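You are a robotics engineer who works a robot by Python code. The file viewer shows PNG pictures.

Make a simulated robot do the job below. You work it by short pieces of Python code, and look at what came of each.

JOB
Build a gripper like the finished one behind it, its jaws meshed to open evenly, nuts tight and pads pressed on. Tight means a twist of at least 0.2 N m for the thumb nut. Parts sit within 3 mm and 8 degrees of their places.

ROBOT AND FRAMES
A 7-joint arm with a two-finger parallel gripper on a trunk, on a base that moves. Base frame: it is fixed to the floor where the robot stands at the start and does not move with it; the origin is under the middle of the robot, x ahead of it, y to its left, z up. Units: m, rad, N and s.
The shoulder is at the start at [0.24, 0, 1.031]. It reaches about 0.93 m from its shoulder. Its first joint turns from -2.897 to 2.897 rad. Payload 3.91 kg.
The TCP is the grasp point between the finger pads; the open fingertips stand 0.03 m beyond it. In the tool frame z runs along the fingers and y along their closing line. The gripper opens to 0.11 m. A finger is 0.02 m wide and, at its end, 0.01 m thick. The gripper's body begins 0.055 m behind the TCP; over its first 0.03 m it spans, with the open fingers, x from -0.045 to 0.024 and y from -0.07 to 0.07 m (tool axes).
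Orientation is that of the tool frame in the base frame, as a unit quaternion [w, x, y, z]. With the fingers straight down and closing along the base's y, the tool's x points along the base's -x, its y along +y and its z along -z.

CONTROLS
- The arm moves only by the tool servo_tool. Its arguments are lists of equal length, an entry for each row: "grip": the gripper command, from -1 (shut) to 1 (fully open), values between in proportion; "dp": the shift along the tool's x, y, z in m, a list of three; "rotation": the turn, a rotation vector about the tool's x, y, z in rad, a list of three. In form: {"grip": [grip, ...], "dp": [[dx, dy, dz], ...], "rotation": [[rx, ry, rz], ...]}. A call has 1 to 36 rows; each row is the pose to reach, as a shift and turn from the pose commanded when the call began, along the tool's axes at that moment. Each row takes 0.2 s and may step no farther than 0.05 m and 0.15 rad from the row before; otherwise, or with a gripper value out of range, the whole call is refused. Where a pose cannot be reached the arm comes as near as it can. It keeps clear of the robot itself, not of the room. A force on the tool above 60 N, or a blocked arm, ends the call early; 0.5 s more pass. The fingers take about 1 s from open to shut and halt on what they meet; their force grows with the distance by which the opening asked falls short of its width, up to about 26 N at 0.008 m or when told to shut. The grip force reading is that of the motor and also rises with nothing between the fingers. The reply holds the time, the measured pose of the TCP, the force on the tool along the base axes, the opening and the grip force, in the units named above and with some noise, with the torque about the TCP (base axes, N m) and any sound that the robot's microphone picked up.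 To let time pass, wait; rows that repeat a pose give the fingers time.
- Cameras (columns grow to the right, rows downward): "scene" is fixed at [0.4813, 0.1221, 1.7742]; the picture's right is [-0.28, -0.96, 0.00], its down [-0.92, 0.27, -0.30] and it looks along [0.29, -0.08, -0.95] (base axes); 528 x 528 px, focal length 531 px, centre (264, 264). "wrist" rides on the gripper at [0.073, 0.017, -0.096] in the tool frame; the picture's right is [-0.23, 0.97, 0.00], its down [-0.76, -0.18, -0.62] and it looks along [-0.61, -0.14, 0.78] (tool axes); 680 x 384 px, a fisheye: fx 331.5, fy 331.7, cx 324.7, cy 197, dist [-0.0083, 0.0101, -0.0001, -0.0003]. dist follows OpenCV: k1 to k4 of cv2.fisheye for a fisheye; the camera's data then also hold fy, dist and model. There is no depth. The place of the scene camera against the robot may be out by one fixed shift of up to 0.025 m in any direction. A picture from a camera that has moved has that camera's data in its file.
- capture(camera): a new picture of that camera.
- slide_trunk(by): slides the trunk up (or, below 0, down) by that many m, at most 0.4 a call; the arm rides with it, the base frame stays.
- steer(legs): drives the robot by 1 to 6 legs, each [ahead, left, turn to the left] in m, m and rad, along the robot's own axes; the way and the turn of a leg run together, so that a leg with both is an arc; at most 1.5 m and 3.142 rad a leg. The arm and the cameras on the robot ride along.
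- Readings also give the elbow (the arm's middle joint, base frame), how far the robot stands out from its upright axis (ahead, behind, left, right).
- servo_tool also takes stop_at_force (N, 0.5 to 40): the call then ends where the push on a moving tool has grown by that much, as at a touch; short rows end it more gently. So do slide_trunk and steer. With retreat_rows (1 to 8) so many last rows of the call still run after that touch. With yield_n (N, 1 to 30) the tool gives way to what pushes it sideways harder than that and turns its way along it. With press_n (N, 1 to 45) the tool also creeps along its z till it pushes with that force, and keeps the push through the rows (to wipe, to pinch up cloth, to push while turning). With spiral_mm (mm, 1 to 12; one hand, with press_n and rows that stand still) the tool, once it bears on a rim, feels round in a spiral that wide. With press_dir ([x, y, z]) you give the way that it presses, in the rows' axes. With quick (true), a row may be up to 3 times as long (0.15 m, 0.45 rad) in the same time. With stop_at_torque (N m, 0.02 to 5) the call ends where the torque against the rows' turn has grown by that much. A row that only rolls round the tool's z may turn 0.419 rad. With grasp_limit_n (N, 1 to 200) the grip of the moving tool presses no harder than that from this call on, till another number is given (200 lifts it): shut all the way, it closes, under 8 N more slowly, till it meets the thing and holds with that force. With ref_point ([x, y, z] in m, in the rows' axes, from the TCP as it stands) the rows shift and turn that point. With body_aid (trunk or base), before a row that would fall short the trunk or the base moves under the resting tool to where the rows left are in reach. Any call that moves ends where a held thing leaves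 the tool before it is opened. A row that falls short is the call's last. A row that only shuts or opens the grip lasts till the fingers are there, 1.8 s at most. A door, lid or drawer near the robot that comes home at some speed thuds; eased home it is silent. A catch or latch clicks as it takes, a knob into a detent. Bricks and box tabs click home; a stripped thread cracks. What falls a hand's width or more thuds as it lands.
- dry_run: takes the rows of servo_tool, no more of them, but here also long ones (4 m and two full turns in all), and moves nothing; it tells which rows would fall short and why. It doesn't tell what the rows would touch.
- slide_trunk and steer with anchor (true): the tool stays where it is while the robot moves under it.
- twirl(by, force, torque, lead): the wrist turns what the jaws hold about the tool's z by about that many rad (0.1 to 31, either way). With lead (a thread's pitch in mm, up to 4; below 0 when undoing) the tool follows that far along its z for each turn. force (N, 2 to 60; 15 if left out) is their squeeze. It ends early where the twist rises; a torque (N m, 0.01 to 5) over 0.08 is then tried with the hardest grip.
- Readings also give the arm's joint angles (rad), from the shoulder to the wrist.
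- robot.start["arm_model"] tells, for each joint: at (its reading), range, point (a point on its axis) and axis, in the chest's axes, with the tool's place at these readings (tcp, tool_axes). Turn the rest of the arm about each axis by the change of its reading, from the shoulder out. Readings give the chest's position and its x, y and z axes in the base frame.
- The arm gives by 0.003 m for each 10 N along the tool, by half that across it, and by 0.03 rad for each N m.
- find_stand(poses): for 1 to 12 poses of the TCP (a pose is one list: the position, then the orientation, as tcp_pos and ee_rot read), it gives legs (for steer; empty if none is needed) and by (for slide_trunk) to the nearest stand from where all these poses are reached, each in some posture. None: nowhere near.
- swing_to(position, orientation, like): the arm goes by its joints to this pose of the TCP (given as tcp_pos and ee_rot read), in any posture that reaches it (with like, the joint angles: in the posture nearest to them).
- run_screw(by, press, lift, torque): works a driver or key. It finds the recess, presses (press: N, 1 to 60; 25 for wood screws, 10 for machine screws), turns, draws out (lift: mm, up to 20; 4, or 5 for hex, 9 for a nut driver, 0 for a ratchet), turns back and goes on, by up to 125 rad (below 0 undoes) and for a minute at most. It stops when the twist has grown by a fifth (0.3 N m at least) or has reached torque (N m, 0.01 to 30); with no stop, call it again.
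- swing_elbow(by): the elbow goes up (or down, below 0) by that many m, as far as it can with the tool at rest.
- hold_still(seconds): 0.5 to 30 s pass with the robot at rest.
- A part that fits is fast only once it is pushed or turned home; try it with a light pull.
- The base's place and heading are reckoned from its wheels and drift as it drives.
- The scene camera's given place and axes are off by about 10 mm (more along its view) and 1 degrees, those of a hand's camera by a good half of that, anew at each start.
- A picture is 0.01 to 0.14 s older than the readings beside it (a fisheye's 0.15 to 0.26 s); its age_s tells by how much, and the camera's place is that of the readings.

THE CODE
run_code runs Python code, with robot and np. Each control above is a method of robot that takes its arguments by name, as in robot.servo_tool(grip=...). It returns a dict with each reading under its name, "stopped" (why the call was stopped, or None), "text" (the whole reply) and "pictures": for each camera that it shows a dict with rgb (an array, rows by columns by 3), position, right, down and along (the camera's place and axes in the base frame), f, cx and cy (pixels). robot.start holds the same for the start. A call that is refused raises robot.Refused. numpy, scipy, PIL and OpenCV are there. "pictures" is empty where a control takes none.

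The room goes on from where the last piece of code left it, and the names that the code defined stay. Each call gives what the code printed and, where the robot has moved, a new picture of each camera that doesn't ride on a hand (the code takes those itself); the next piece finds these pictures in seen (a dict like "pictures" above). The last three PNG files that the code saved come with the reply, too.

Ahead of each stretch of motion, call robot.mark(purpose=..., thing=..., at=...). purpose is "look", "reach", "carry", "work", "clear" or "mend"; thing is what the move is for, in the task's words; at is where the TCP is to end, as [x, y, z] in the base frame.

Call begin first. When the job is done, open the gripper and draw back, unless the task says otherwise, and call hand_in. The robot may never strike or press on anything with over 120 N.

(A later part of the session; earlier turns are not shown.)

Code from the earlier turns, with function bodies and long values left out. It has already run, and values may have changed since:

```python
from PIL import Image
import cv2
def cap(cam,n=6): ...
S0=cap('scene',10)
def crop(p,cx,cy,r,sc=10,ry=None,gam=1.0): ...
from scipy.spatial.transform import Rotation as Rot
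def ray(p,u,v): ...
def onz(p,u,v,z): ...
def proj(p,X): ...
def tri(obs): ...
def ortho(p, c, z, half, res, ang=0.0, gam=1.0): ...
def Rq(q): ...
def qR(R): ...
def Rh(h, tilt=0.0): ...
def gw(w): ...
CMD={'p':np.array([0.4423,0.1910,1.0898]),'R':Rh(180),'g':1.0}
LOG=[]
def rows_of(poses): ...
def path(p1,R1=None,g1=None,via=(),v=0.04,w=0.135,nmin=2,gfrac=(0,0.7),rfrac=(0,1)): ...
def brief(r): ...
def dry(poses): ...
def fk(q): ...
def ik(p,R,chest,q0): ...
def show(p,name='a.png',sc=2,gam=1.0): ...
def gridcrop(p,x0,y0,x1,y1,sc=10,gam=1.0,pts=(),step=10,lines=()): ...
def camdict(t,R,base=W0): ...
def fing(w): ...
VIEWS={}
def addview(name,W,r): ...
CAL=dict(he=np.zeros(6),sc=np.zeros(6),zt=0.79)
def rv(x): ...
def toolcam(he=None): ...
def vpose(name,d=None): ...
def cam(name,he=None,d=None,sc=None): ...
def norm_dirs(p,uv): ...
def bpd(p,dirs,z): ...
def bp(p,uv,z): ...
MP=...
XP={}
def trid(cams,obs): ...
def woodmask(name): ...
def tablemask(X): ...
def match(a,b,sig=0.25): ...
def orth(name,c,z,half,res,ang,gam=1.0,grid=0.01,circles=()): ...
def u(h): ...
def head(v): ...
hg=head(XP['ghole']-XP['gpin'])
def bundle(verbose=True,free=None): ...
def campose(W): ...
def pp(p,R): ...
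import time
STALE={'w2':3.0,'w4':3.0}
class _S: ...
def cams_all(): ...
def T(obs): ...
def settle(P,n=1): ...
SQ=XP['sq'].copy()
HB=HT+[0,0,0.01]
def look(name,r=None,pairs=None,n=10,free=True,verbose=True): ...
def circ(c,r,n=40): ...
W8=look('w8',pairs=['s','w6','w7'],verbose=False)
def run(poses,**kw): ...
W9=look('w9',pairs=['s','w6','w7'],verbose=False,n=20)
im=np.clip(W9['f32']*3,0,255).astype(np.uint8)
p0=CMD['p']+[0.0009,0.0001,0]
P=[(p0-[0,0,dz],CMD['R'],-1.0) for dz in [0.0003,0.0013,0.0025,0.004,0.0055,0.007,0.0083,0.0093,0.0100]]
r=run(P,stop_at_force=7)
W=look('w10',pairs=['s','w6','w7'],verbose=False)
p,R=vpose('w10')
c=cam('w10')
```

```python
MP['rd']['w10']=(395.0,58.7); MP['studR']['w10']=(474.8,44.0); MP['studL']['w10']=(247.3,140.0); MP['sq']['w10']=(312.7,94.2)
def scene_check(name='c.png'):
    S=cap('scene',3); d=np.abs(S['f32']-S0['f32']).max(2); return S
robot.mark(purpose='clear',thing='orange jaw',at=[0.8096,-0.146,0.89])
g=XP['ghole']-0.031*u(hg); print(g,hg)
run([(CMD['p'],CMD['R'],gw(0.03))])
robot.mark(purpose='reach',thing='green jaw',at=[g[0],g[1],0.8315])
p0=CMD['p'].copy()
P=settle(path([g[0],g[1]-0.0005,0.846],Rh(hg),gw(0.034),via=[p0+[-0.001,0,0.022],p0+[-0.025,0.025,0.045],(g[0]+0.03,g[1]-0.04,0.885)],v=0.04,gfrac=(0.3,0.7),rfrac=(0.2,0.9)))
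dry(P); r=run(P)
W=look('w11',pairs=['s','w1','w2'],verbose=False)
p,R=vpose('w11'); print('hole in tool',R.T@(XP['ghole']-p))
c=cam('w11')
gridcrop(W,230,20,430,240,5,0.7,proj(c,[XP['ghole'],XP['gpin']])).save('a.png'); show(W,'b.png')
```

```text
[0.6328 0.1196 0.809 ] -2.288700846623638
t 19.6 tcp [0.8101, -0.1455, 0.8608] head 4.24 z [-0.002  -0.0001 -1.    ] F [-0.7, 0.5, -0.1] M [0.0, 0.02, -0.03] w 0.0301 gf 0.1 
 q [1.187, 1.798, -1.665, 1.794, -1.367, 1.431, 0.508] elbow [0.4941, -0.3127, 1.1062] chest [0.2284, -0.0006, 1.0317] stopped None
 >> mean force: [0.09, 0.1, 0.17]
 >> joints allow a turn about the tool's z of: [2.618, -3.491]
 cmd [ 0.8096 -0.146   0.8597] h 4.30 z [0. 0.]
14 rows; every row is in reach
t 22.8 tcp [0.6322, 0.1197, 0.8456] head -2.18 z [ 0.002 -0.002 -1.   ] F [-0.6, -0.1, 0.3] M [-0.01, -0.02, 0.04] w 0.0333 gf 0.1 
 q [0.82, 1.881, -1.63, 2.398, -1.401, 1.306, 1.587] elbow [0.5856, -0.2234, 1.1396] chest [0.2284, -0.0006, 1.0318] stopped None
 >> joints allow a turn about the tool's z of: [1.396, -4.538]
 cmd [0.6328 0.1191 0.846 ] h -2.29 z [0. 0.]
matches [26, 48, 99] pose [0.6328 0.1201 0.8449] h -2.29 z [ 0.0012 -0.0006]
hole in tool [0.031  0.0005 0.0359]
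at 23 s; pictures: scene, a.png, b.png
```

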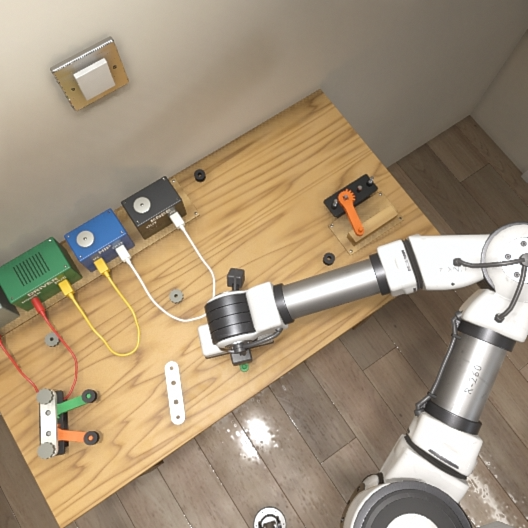

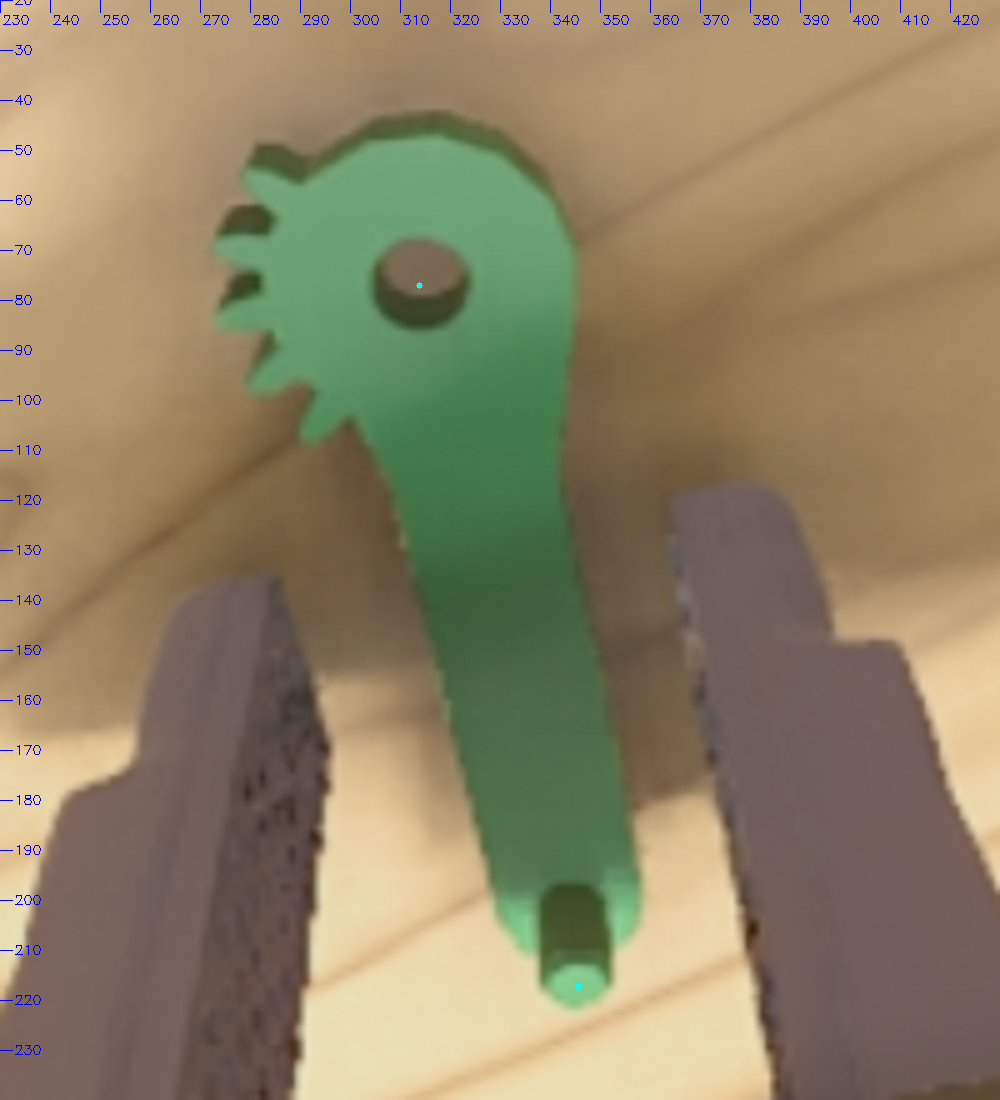

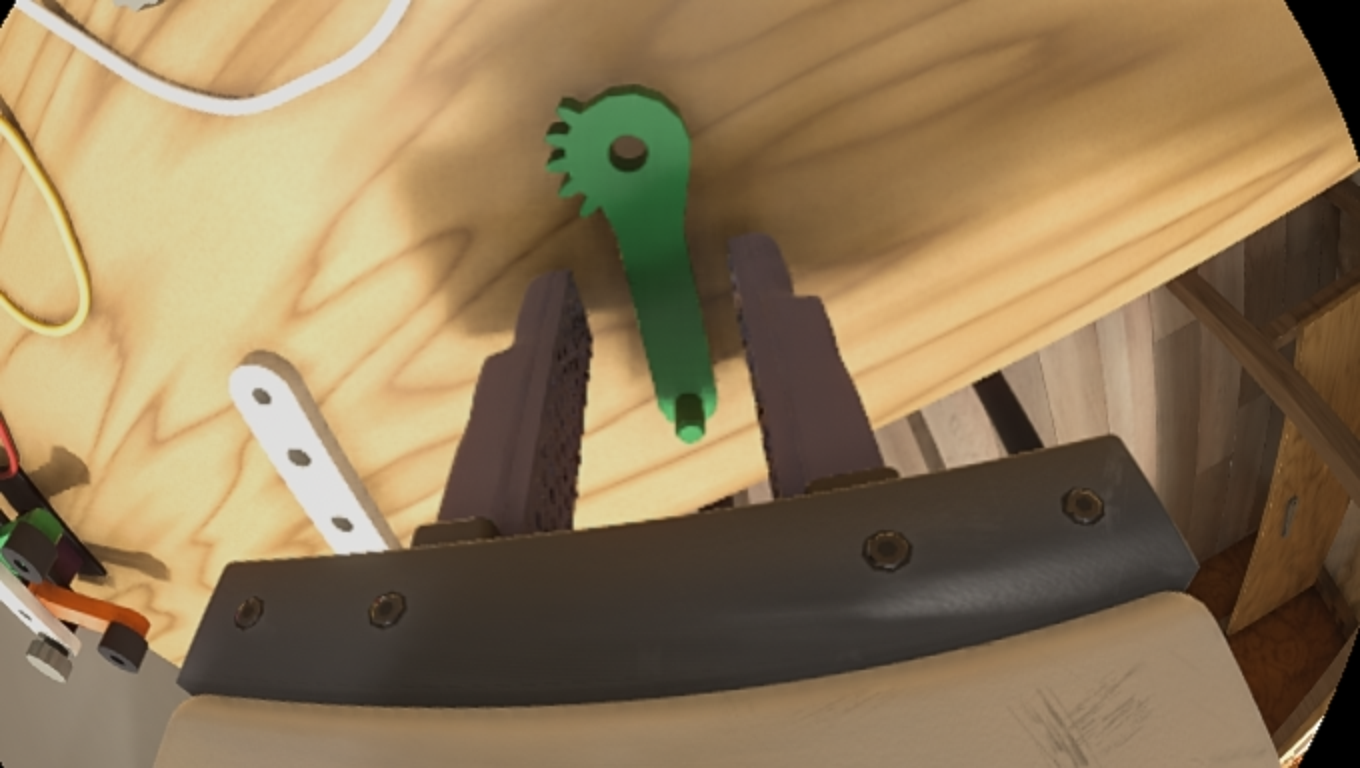

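```python
MP['ghole']['w11']=(314.3,76.8); MP['gpin']['w11']=(345.2,217.0)
g=CMD['p'].copy(); g[2]=0.8317
P=path(g,v=0.008,nmin=3); P+=[(g,CMD['R'],-1.0)]
r=run(P)
W=look('w12',pairs=['s','w2','w11'],verbose=False)
gridcrop(W,260,40,400,240,6,0.8).save('a.png')
gridcrop(VIEWS['w11']['W'],105,170,205,280,10,1).save('b.png')
p,R=vpose('w12')
Image.fromarray(orth('w12',p,CAL['zt']+0.01,0.055,0.0001,head(R[:,0]),0.8)).save('c.png')
```

```text
t 24.4 tcp [0.632, 0.1196, 0.8322] head -2.18 z [ 0.004  -0.0021 -1.    ] F [0.4, -0.3, -0.2] M [-0.01, 0.01, 0.0] w 0.0144 gf 26.4 
 q [0.81, 1.866, -1.672, 2.4, -1.442, 1.288, 1.595] elbow [0.5887, -0.2253, 1.1321] chest [0.2284, -0.0006, 1.0318] stopped None
 >> joints allow a turn about the tool's z of: [1.396, -4.538]
 cmd [0.6328 0.1191 0.8317] h -2.29 z [0. 0.]
matches [23, 117, 626] pose [0.6327 0.1199 0.8312] h -2.22 z [0.0011 0.0007]
at 24 s; pictures: scene, a.png, b.png, c.png
```

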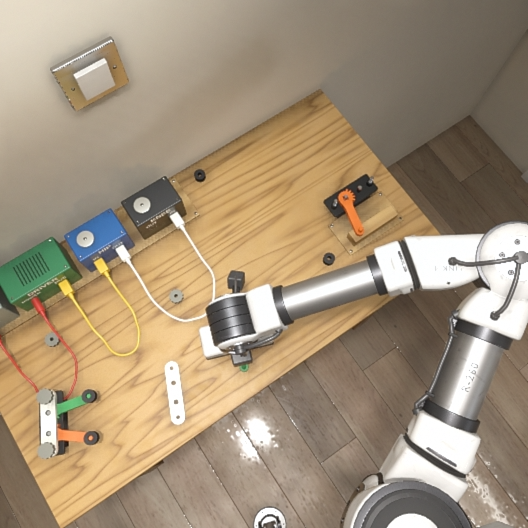

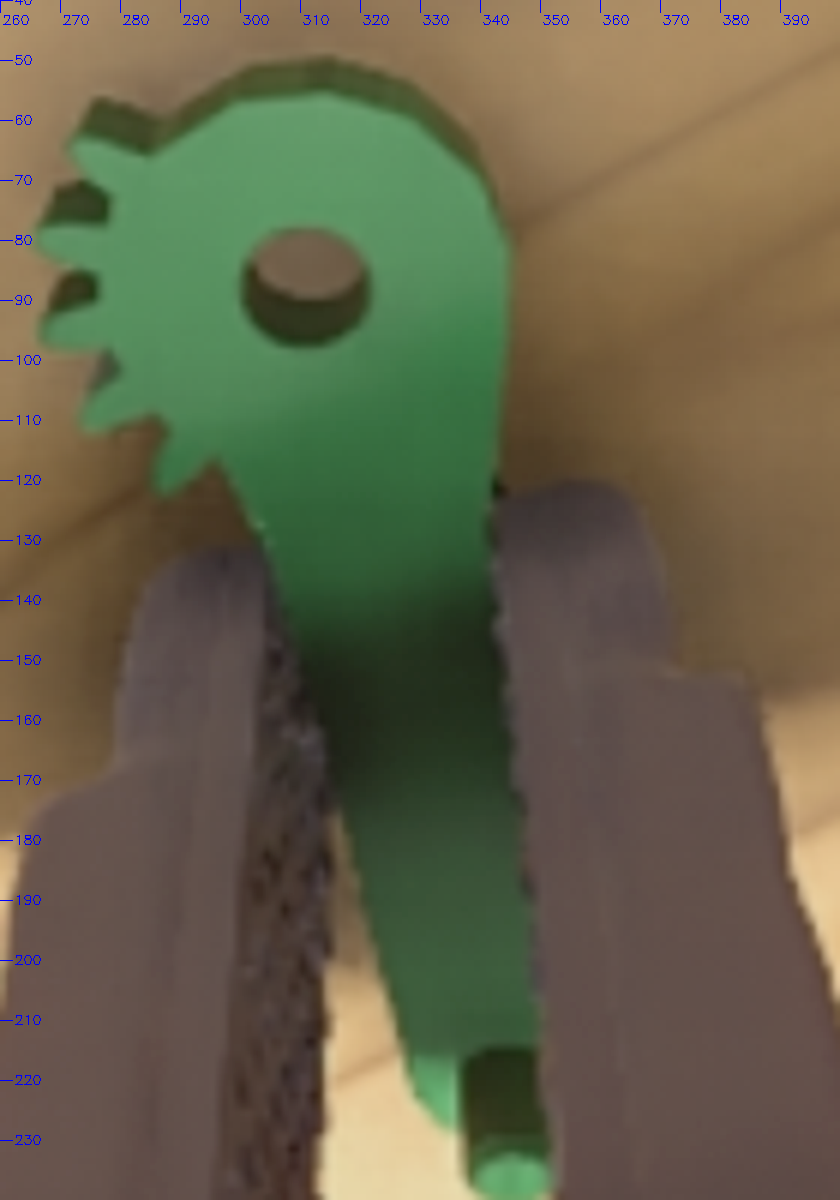

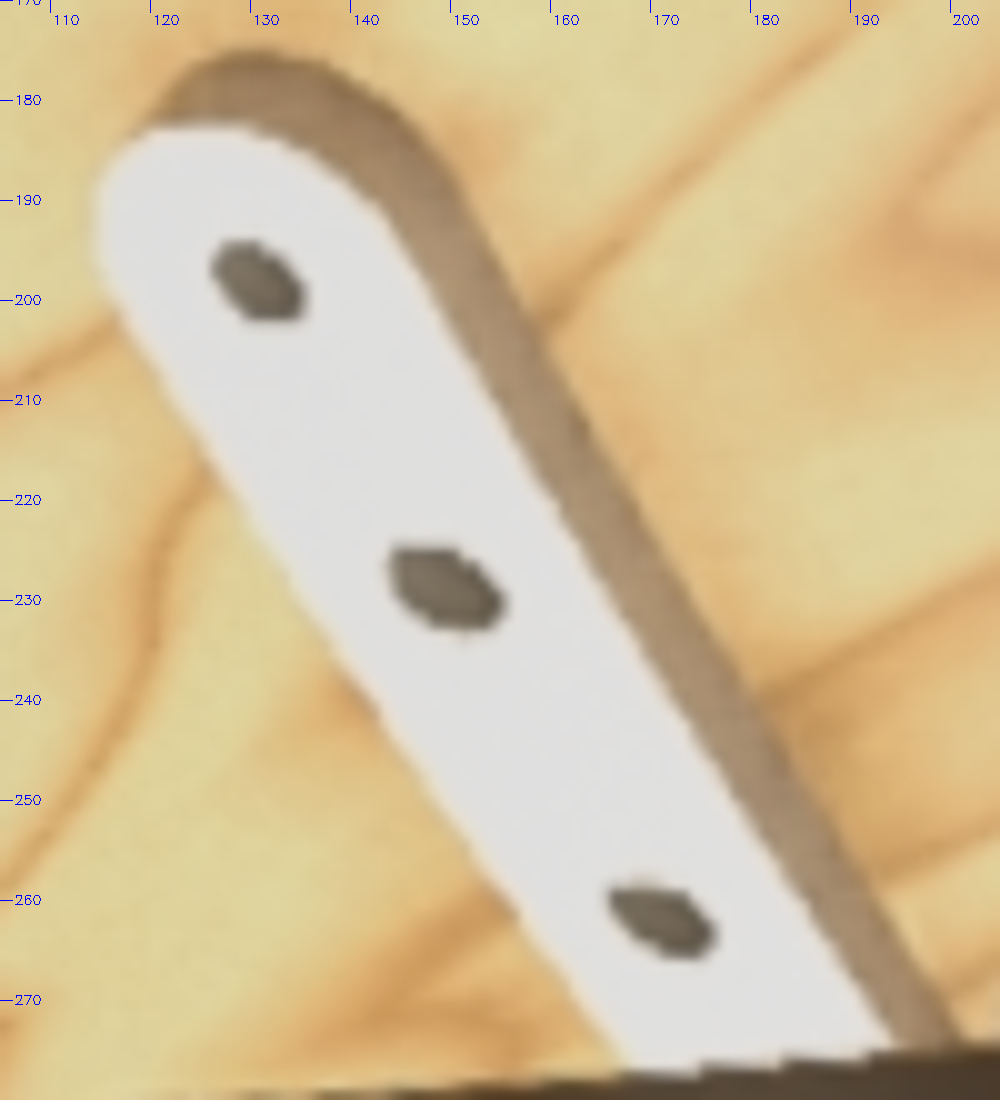

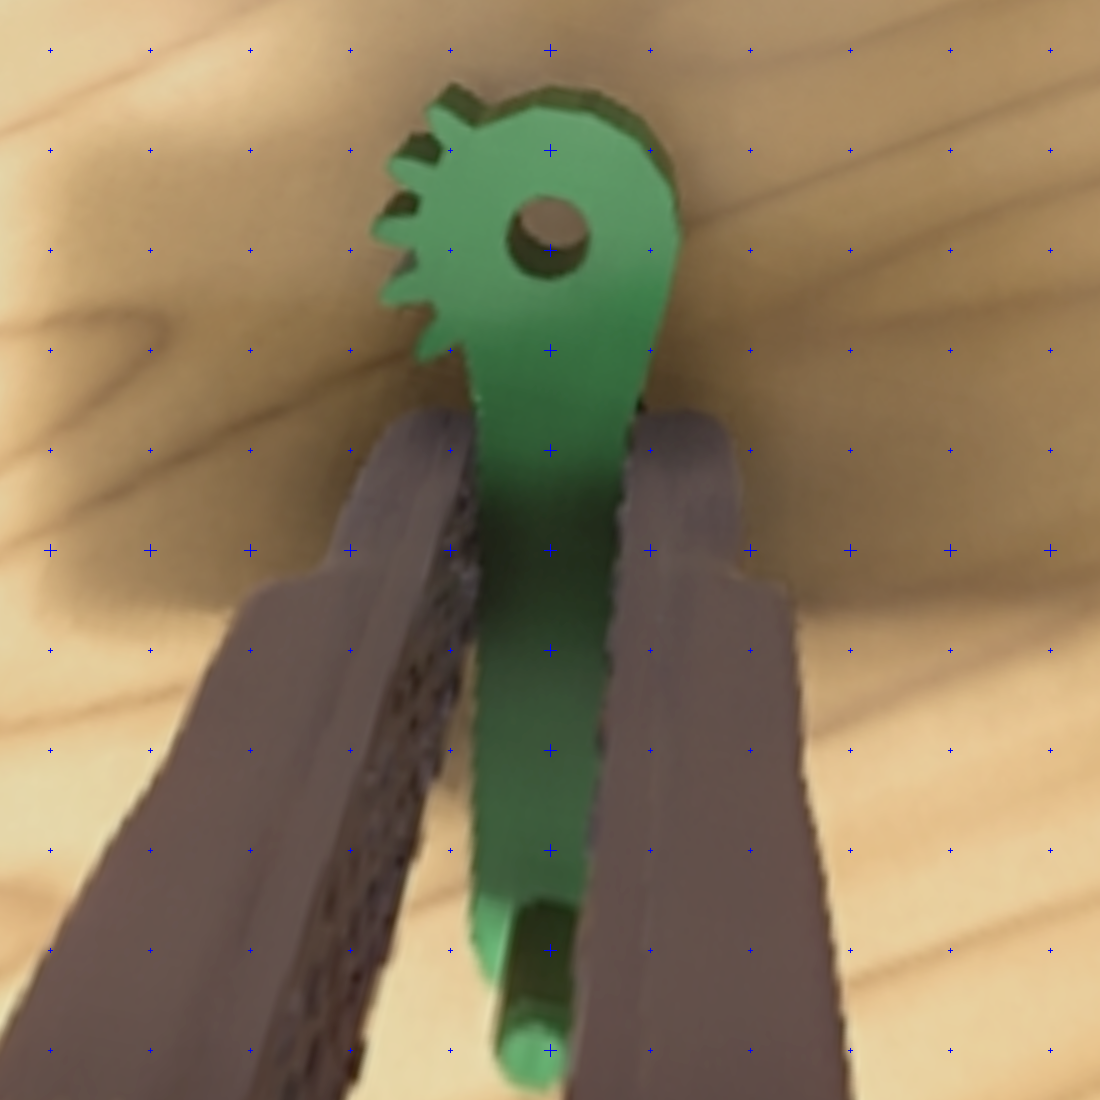

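```python
MP['b1']['w11']=(130.8,198.2);MP['b2']['w11']=(149.5,228.8);MP['b3']['w11']=(171.2,262.2)
STALE['w8']=2
t0=time.time(); bundle(); print(time.time()-t0)
for k in['studL','sq','rd','studR','b1','b2','b3','b4']: print(k,*T(MP[k]))
HN=head(XP['studR']-XP['studL'])+90; print('normal',HN,np.linalg.norm(XP['studR']-XP['studL']),np.linalg.norm(XP['rd']-XP['sq']))
p,R=vpose('w12'); HT=R.T@(bp(cam('w12'),[(311.0,88.0)],CAL['zt']+0.01)[0]-p); HB=HT+[0,0,0.01]; print(HT)
RD=XP['rd'].copy()
h=HN+14.3; Rg=Rh(h); e=RD+[0,0,0.004]-Rg@HB-[0,0.0008,0]; print(e)
robot.mark(purpose='carry',thing='green jaw',at=[e[0],e[1],0.8615])
p0=CMD['p'].copy()
P=settle(path(e,Rg,via=[p0+[0.006,-0.012,0.035],(0.73,-0.07,0.905),e+[-0.022,0.006,0.016]],v=0.04,rfrac=(0.1,0.9)))
r=run(P)
W=look('w13',pairs=['s','w6','w7'],verbose=False)
p,R=vpose('w13'); print('hole-pin',p+R@HB-RD)
c=cam('w13')
gridcrop(W,140,10,420,250,5,0.7,proj(c,[RD,XP['sq'],XP['studL'],XP['studR']]),lines=[proj(c,circ(RD,0.003))]).save('a.png')
Image.fromarray(orth('w13',(RD+XP['sq'])/2-0.025*u(HN),0.8397,0.055,0.0001,HN,0.7)).save('b.png')
```

```text
he [ 0.0006 -0.0029 -0.0029 -0.0009 -0.0083 -0.0153] +- [0.0003 0.0002 0.0007 0.0007 0.0007 0.0013]
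sc [ 0.006   0.0024 -0.0264 -0.0088  0.0028  0.01  ]
zt,fw,fz,fy [0.7993 0.0097 0.03   0.0009] +- [0.0007 0.0001 0.0005 0.0002]
rms fo 0.96 mp 0.67 pm {('s', 'w12'): (23, 0.34), ('w2', 'w12'): (117, 0.3), ('w11', 'w12'): (626, 0.24)}
w9 [-0.11  0.16 -0.24 -1.94 -1.05  0.25]
w10 [-0.24  0.16 -0.28  0.28 -0.26 -1.48]
w11 [ 0.33  0.1   0.18  0.59 -0.04 -0.07]
w12 [ 0.36 -0.3  -0.55  1.53  2.32  0.02]
3.1807494163513184
studL [ 0.832  -0.1189  0.8584] [0.47 0.07 0.24 0.12 0.08]
sq [ 0.84   -0.1433  0.8442] [0.65 0.5  0.33 0.26]
rd [ 0.8503 -0.1746  0.844 ] [0.26 0.45 0.2  0.27]
studR [ 0.8582 -0.1993  0.858 ] [0.94 0.94 0.49 0.47]
b1 [0.6272 0.2434 0.8072] [0.1  0.17 0.01]
b2 [0.6015 0.2459 0.807 ] [0.2  0.24 0.06]
b3 [0.5691 0.249  0.8073] [0.22 0.22 0.11]
b4 [0.5442 0.2518 0.8035] [0.06 0.08]
normal 18.09601361106519 0.08457697586401515 0.032862521736661966
[ 0.0312 -0.0002  0.022 ]
[ 0.824  -0.1922  0.8801]
t 28.0 tcp [0.8239, -0.1929, 0.8801] head 32.41 z [-0.0038 -0.0011 -1.    ] F [-0.1, -0.4, 0.2] M [0.01, -0.02, -0.02] w 0.0141 gf 26.8 
 q [1.21, 1.724, -1.574, 1.674, -1.419, 1.555, -0.103] elbow [0.4883, -0.3192, 1.0877] chest [0.2283, -0.0007, 1.0316] stopped None
 >> joints allow a turn about the tool's z of: [3.142, -2.793]
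 cmd [ 0.824  -0.1922  0.8801] h 32.40 z [0. 0.]
matches [34, 294, 268] pose [ 0.8237 -0.1911  0.8798] h 32.36 z [-0.0018 -0.0027]
hole-pin [-0.0004  0.0003  0.0036]
at 28 s; pictures: scene, a.png, b.png
```

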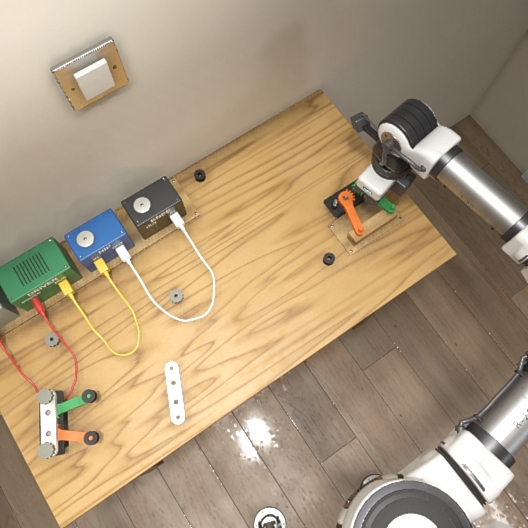

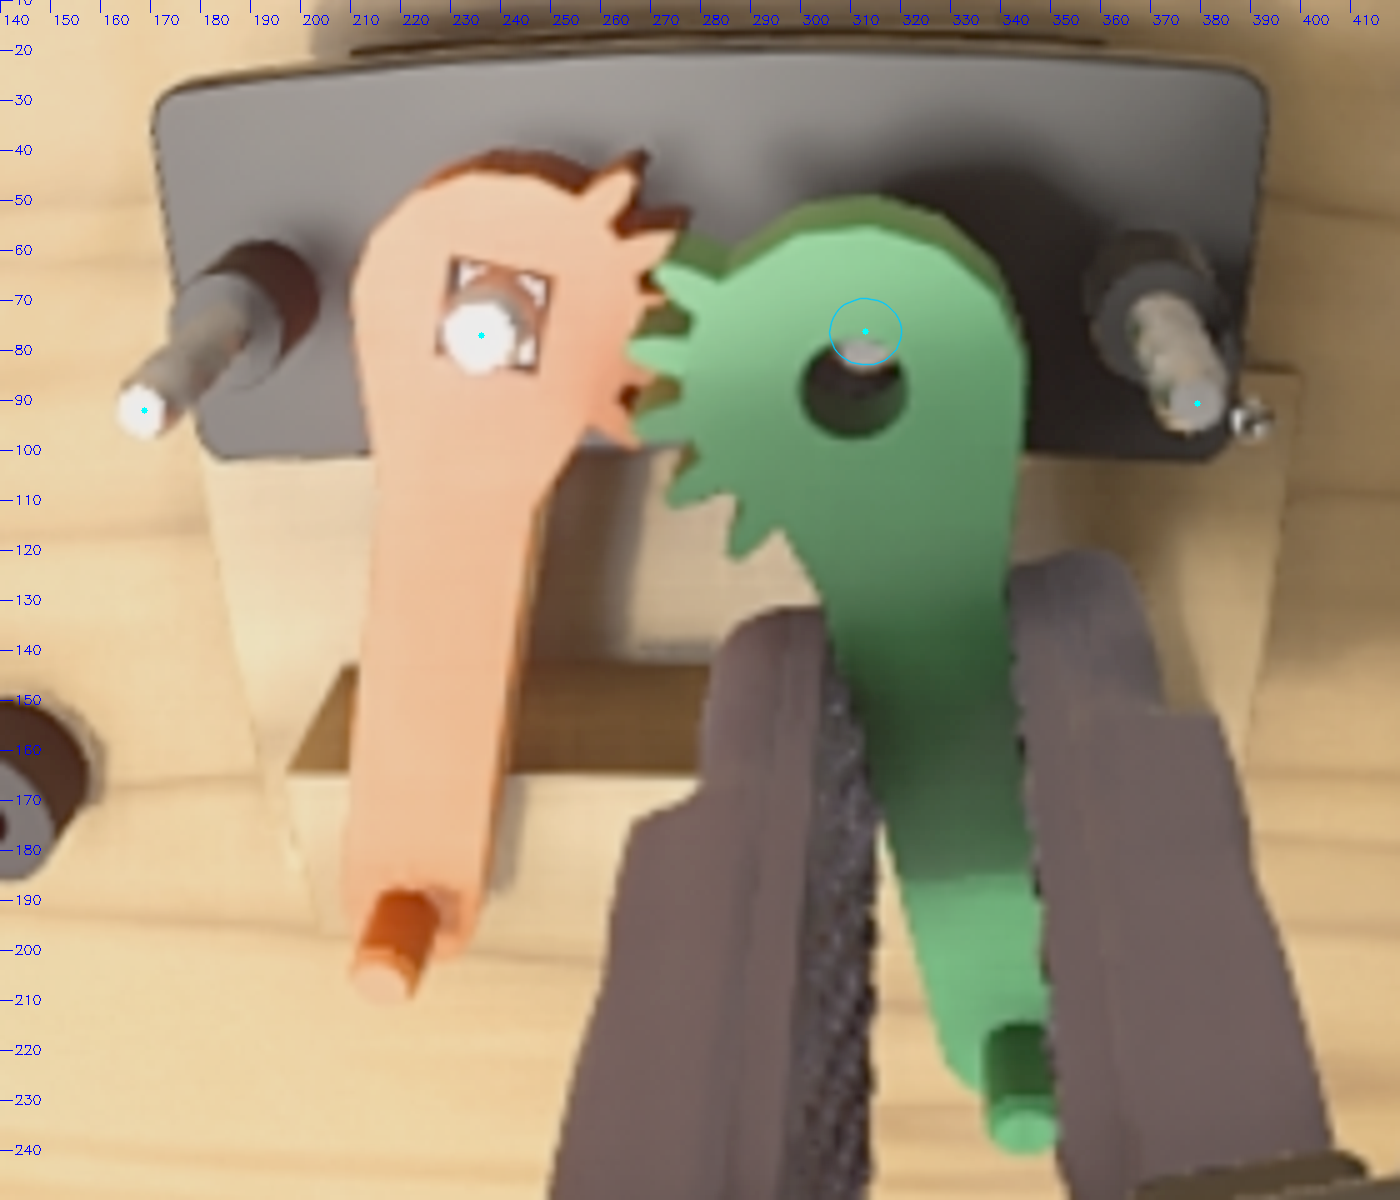

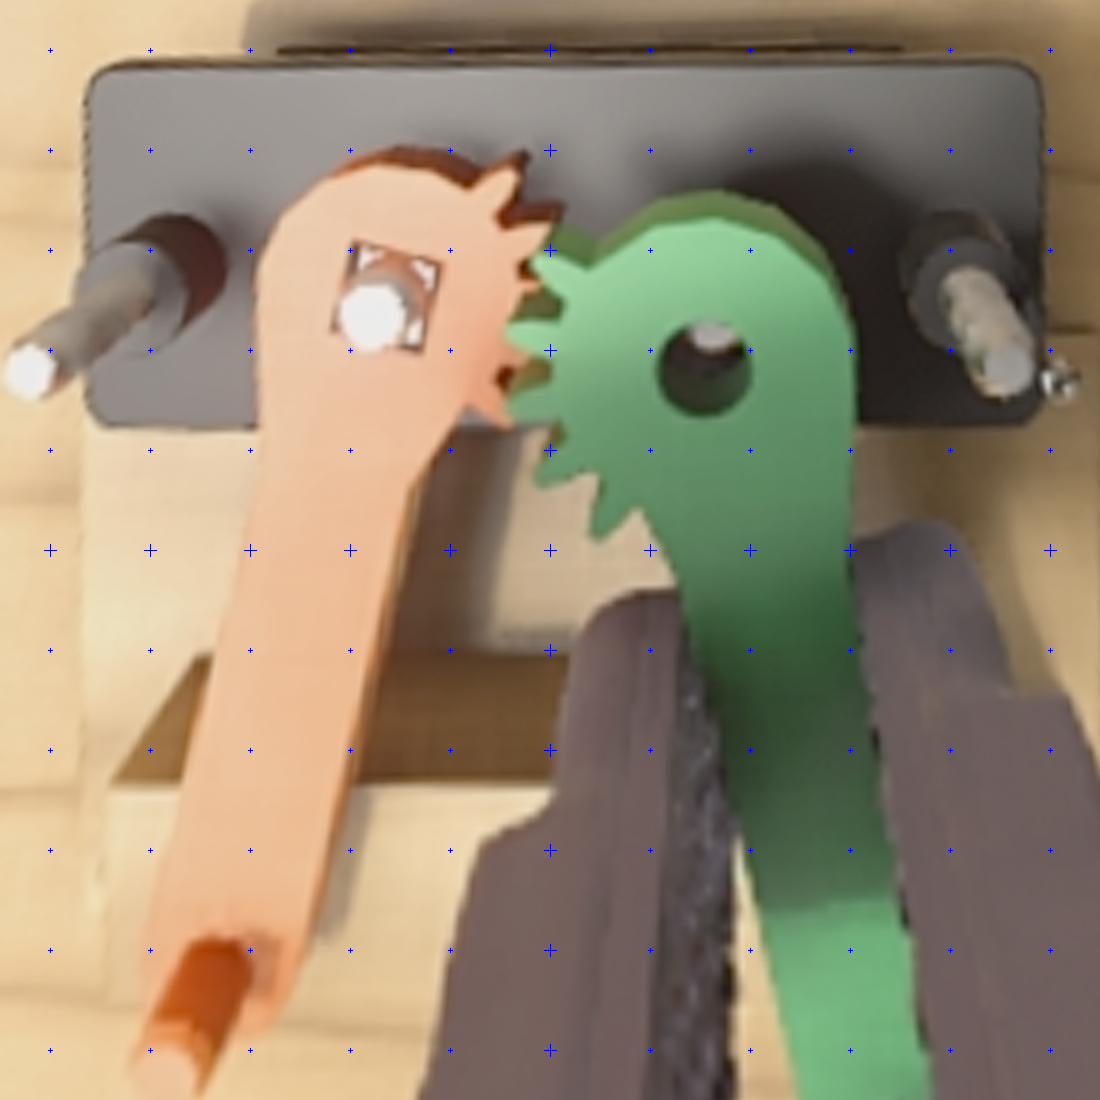

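```python
p0=CMD['p']+[0.0004,-0.0003,0]
P=[(p0-[0,0,dz],CMD['R'],-1.0) for dz in [0.0012,0.0025,0.0037,0.0049,0.0061,0.0073,0.0085,0.010,0.012,0.014,0.016,0.0175,0.0188]]
r=run(P,stop_at_force=7)
W=look('w14',pairs=['s','w7','w13'],verbose=False)
p,R=vpose('w14'); print('hole-pin',p+R@HB-RD,(p+R@HB)[2])
c=cam('w14')
gridcrop(W,140,10,420,250,5,0.7,proj(c,[RD,XP['sq'],XP['studL'],XP['studR']]),lines=[proj(c,circ(RD,0.003))]).save('a.png')
```

```text
t 29.9 tcp [0.8222, -0.1918, 0.8772] head 32.41 z [ 0.0071  0.0042 -1.    ] F [0.1, 0.6, -0.5] M [0.02, -0.02, -0.02] w 0.0141 gf 26.2 
 q [1.218, 1.719, -1.574, 1.682, -1.424, 1.543, -0.101] elbow [0.4857, -0.3225, 1.0842] chest [0.2284, -0.0006, 1.0315] stopped stopped in row 7: the force on the tool changed by as much as was asked; the commanded pose now lies on the row's line, as far along as the tool got
 >> joints allow a turn about the tool's z of: [3.142, -2.793]
 >> stopped in row 7: the force on the tool changed by as much as was asked; the commanded pose now lies on the row's line, as far along as the tool got
 cmd [ 0.8244 -0.1925  0.8772] h 32.40 z [0. 0.]
matches [32, 271, 418] pose [ 0.8228 -0.1916  0.8769] h 32.35 z [0.0095 0.0037]
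hole-pin [-0.0009 -0.      0.0012] 0.8452030719376669
at 30 s; pictures: scene, a.png
```

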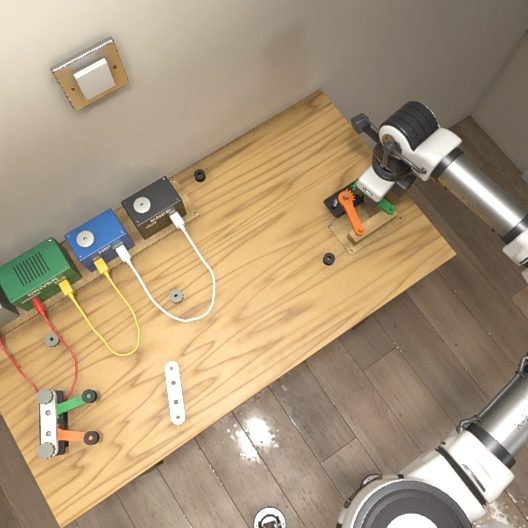

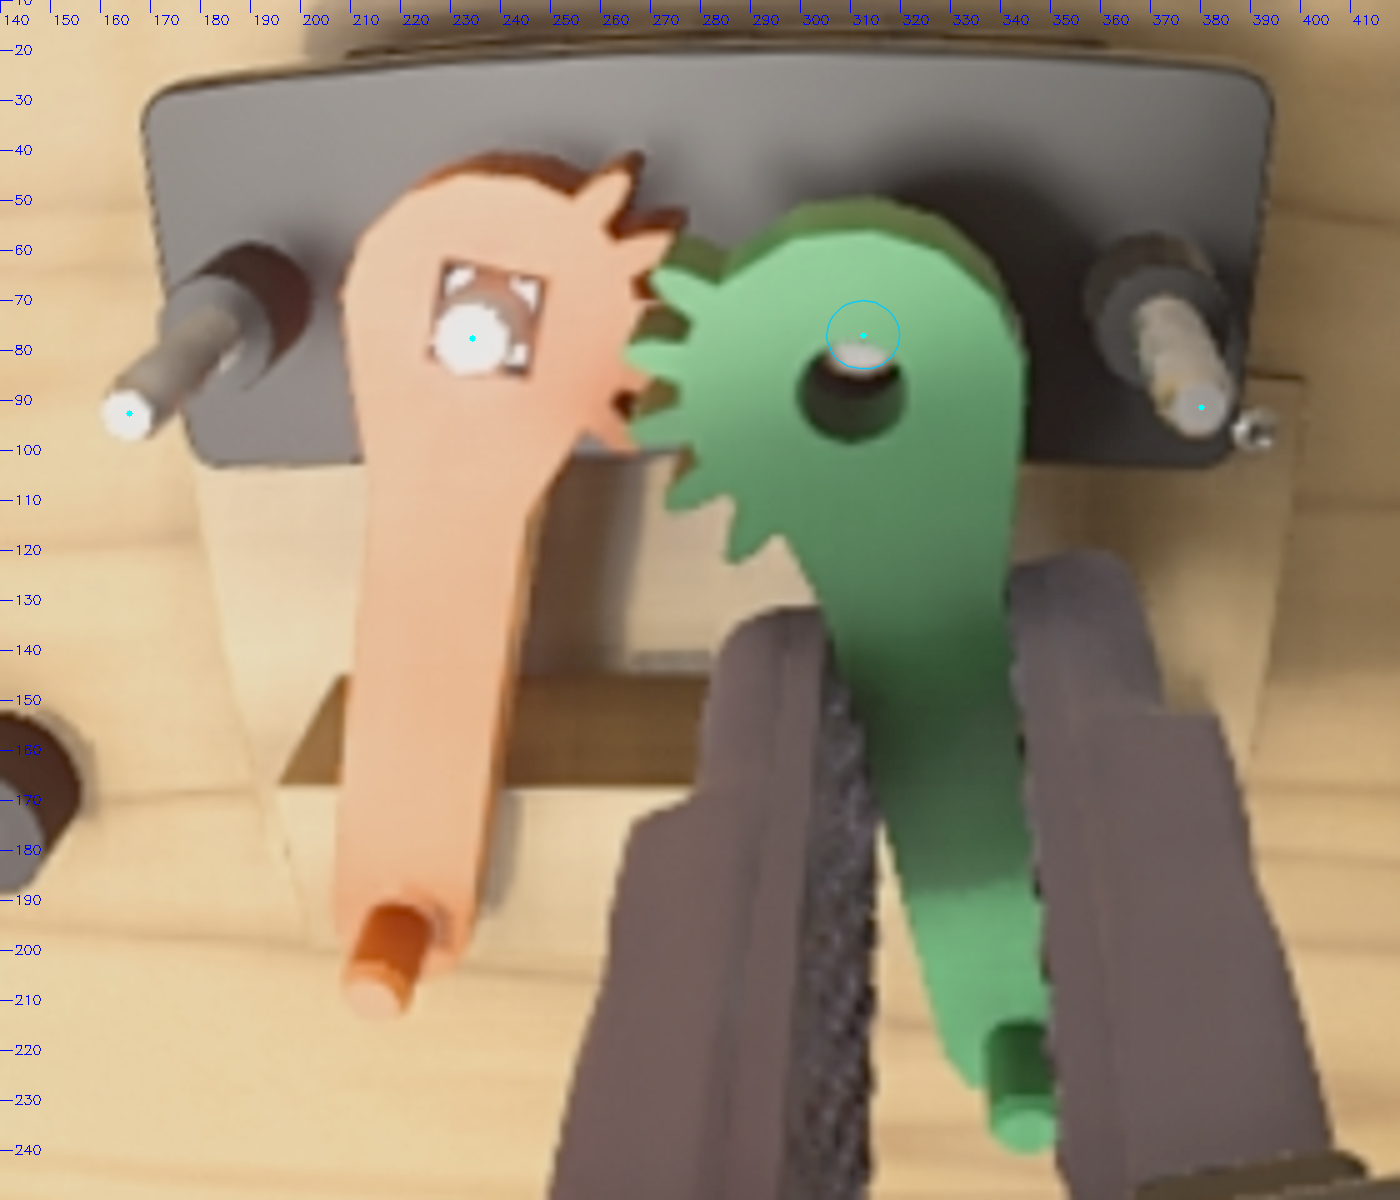

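```python
def track(Wa,Wb,uv,r=12,ch=None):
    def g(W):
        f=W['f32']; return (ch(f) if ch else f.mean(2)).astype(np.float32)
    A,B=g(Wa),g(Wb); T0=cv2.getRectSubPix(A,(2*r+1,2*r+1),(uv[0]-.5,uv[1]-.5)); T0=(T0-T0.mean())/T0.std()
    gy,gx=np.gradient(T0); J=np.stack([gx.ravel(),gy.ravel()],1); d=np.zeros(2)
    for i in range(30):
        Q=cv2.getRectSubPix(B,(2*r+1,2*r+1),(float(uv[0]-.5+d[0]),float(uv[1]-.5+d[1]))); Q=(Q-Q.mean())/Q.std()
        d+=np.linalg.solve(J.T@J,J.T@(T0-Q).ravel())
    return d,(T0*Q).mean()
gr=lambda f:(f[...,1]-f[...,0])/(f[...,1]+f[...,0]+10)
for a,b in [('w12','w13'),('w13','w14')]:
    for uv,r_ in [((311,88),13),((275,100),14),((335,65),12),((344,236),7),((344,215),7),((290,135),10),((360,125),10)]:
        print(a,b,uv,*track(VIEWS[a]['W'],VIEWS[b]['W'],uv,r_,gr if a=='w12' else None))
tc=toolcam(); Pn=np.array([HT,HT+[-0.07,0,-0.011]]); c0=np.array([0,0,0.026])
print('1 deg:',proj(tc,(Pn-c0)@rv([0,np.radians(1),0]).T+c0)-proj(tc,Pn))
print('1 deg yaw:',proj(tc,(Pn-c0)@rv([0,0,np.radians(1)]).T+c0)-proj(tc,Pn))
```

```text
w12 w13 (311, 88) [-0.4529 -0.1077] 0.92811584
w12 w13 (275, 100) [0.1331 0.2431] 0.94650096
w12 w13 (335, 65) [ 1.0011 -1.2984] 0.9901802
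w12 w13 (344, 236) [-0.661  -1.2191] 0.8851981
w12 w13 (344, 215) [-1.7124  6.4315] 0.5646223
w12 w13 (290, 135) [-1.2528 -7.8573] -0.3260554
w12 w13 (360, 125) [-1.3553 -1.5061] 0.9260039
w13 w14 (311, 88) [-0.5728  0.9256] 0.9793319
w13 w14 (275, 100) [-0.7857  1.1512] 0.9749907
w13 w14 (335, 65) [0.0011 0.8926] 0.9975379
w13 w14 (344, 236) [ 0.1912 -0.2421] 0.9866452
w13 w14 (344, 215) [ 0.2126 -0.3277] 0.9942581
w13 w14 (290, 135) [-0.4231  0.2311] 0.98456097
w13 w14 (360, 125) [-0.7275 -0.2   ] 0.9269041
1 deg: [[-0.0034  0.6585]
 [ 0.024  -0.6556]]
1 deg yaw: [[ 1.3859 -0.2898]
 [-1.4056  0.209 ]]
at 30 s; pictures: none, as the robot has not moved
```

```python
Rj=rv([0,np.radians(0.93),np.radians(-0.25)])
HT0=HT.copy(); HT=Rj@(HT0-c0)+c0+[0,-0.0001,-0.00025]; HB=HT+Rj@[0,0,0.01]; print(HT,HB,proj(tc,HT))
Rg=Rh(HN+14.1-0.25,-0.9)
off=np.array([-0.0004,0.0010,-0.0003])   # true minus commanded
e=RD+[0,0,0.0008]-Rg@HB-off
robot.mark(purpose='carry',thing='green jaw',at=[e[0],e[1],0.8615])
r=run(settle(path(e,Rg,nmin=2)))
W=look('w15',pairs=['s','w7','w13'],verbose=False)
p,R=vpose('w15'); print('hole-pin',p+R@HB-RD,(p+R@HB)[2],'jaw axis',R@Rj[:,2])
c=cam('w15')
gridcrop(W,280,55,345,110,16,0.6,proj(c,[RD]),lines=[proj(c,circ(RD,0.003)),proj(c,circ(RD-[0,0,0.001],0.004)),proj(c,circ(p+R@HB,0.0042)),proj(c,circ(p+R@HT,0.0042))]).save('a.png')
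```

```text
[ 0.0311 -0.0004  0.0213] [ 0.0313 -0.0004  0.0313] [[310.3722  88.9665]]
t 30.5 tcp [0.8235, -0.1927, 0.8774] head 31.91 z [-0.0066 -0.006  -1.    ] F [-0.3, 1.4, 2.3] M [0.07, -0.09, 0.04] w 0.0141 gf 25.7 
 q [1.208, 1.724, -1.581, 1.67, -1.421, 1.555, -0.094] elbow [0.4881, -0.321, 1.0857] chest [0.2282, -0.0005, 1.0317] stopped None
 >> joints allow a turn about the tool's z of: [3.142, -2.793]
 cmd [ 0.8248 -0.1922  0.8769] h 31.95 z [-0.0133 -0.0083]
matches [32, 266, 415] pose [ 0.8233 -0.1917  0.8776] h 32.05 z [-0.0046 -0.0052]
hole-pin [-0.0008 -0.0003  0.0021] 0.8460879372614237 jaw axis [ 0.0092  0.0035 -1.    ]
at 31 s; pictures: scene, a.png
```

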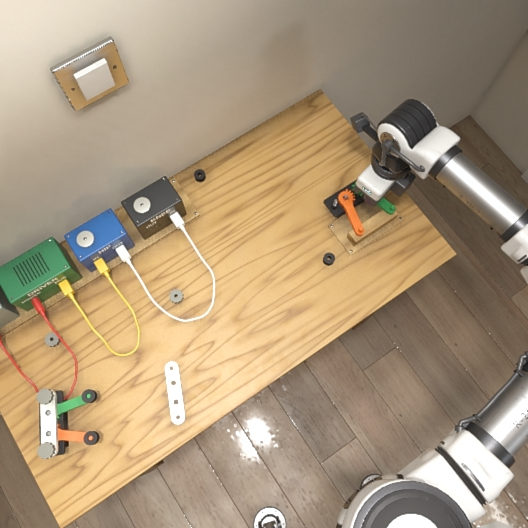

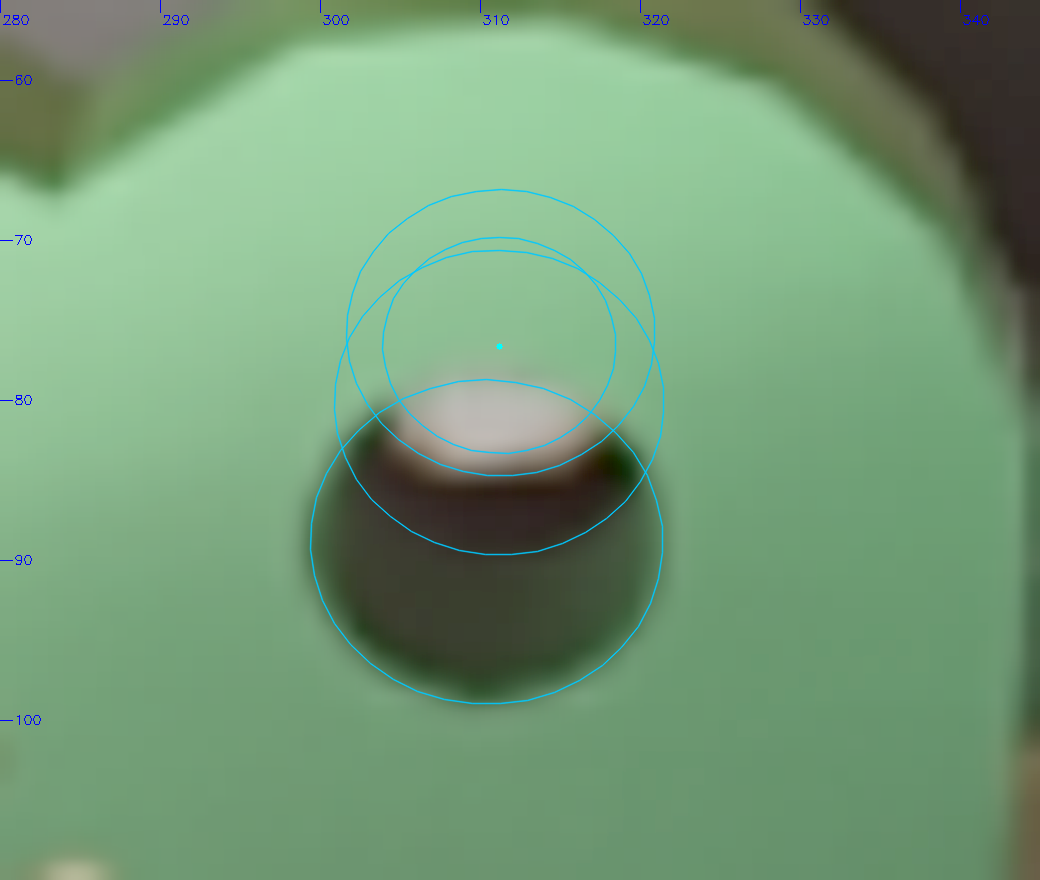

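```python
r=robot.hold_still(seconds=0.6); LOG.append(r); brief(r)
W=look('w16',pairs=['s','w7','w13'],verbose=False)
def rep(name):
    W=VIEWS[name]['W'];p,R=vpose(name); print('hole-pin',p+R@HB-RD,(p+R@HB)[2],'jaw axis',R@Rj[:,2])
    c=cam(name)
    gridcrop(W,280,55,345,110,16,0.6,proj(c,[RD]),lines=[proj(c,circ(RD,0.003)),proj(c,circ(p+R@HT,0.0042))]).save('a.png')
    for uv,r_ in [((311,88),13),((335,65),12),((344,215),7)]: print(track(VIEWS['w14']['W'],W,uv,r_))
rep('w16')
```

```text
t 31.1 tcp [0.8235, -0.1927, 0.8773] head 31.91 z [-0.0066 -0.006  -1.    ] F [-0.2, 0.3, 2.2] M [0.05, -0.09, 0.0] w 0.0141 gf 25.3 
 q [1.208, 1.724, -1.58, 1.672, -1.421, 1.555, -0.094] elbow [0.4881, -0.321, 1.0857] chest [0.2282, -0.0006, 1.0316] stopped None
 >> mean force: [-0.18, 0.62, 2.35]
matches [31, 267, 412] pose [ 0.8232 -0.1918  0.8776] h 31.86 z [-0.0055 -0.005 ]
hole-pin [-0.0009 -0.0006  0.0021] 0.846080665707059 jaw axis [ 0.0083  0.0036 -1.    ]
(array([-0.5376, -0.2876]), np.float32(0.9773495))
(array([-0.1536, -0.1503]), np.float32(0.99870056))
(array([ 0.0629, -0.0183]), np.float32(0.9988497))
at 31 s; pictures: scene, a.png
```

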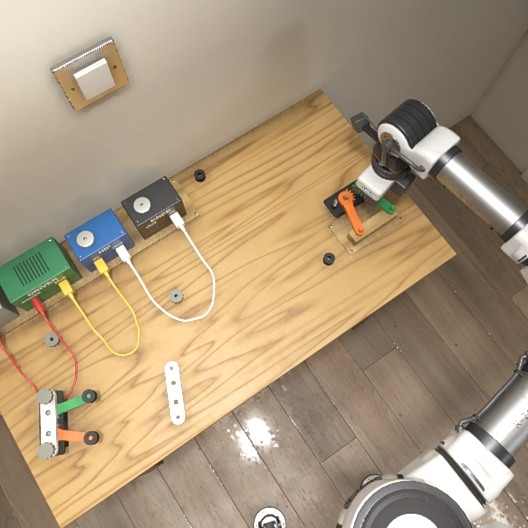

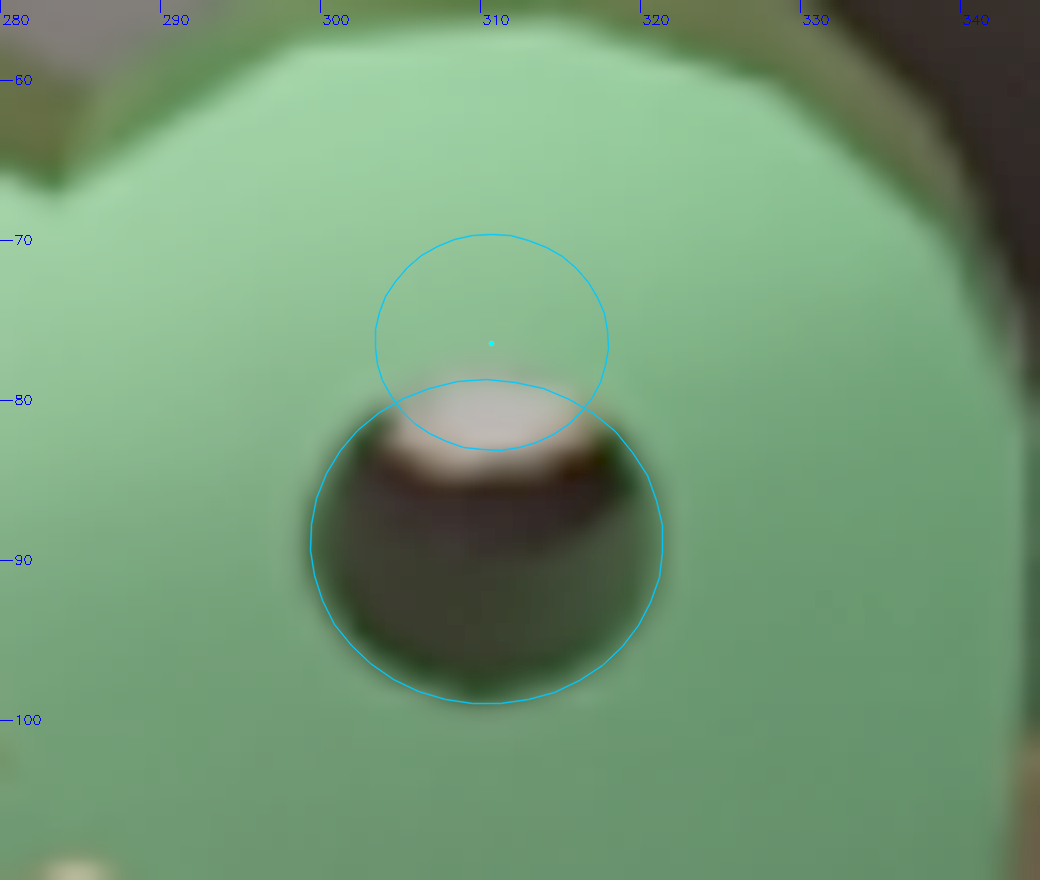

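```python
p0=CMD['p'].copy(); d=np.array([0.0010,0.0006,0])
P=[(p0+d*a-[0,0,dz],CMD['R'],-1.0) for a,dz in [(0.5,0),(1,0),(1.05,0.0003),(1.05,0.0006),(1.05,0.0006),(1.05,0.0006)]]
r=run(P)
W=look('w17',pairs=['s','w7','w13'],verbose=False); rep('w17')
```

```text
t 32.4 tcp [0.8256, -0.1915, 0.8754] head 31.94 z [-0.0104 -0.0071 -0.9999] F [0.1, 0.6, -0.2] M [0.03, 0.02, 0.02] w 0.0141 gf 26.1 
 q [1.201, 1.723, -1.585, 1.667, -1.422, 1.555, -0.094] elbow [0.4901, -0.3179, 1.086] chest [0.2284, -0.0006, 1.0316] stopped None
 >> mean force: [0.38, 0.83, -0.09]
 >> joints allow a turn about the tool's z of: [3.142, -2.793]
 cmd [ 0.8258 -0.1916  0.8763] h 31.95 z [-0.0133 -0.0083]
matches [32, 262, 398] pose [ 0.8246 -0.1911  0.8754] h 31.87 z [-0.0086 -0.0059]
hole-pin [ 0.0004  0.0001 -0.0003] 0.8437516781582713 jaw axis [ 0.0052  0.0027 -1.    ]
(array([-1.2114,  3.11  ]), np.float32(0.84295714))
(array([-0.1494, -0.2444]), np.float32(0.996167))
(array([-0.0341, -0.0565]), np.float32(0.9981858))
at 32 s; pictures: scene, a.png
```

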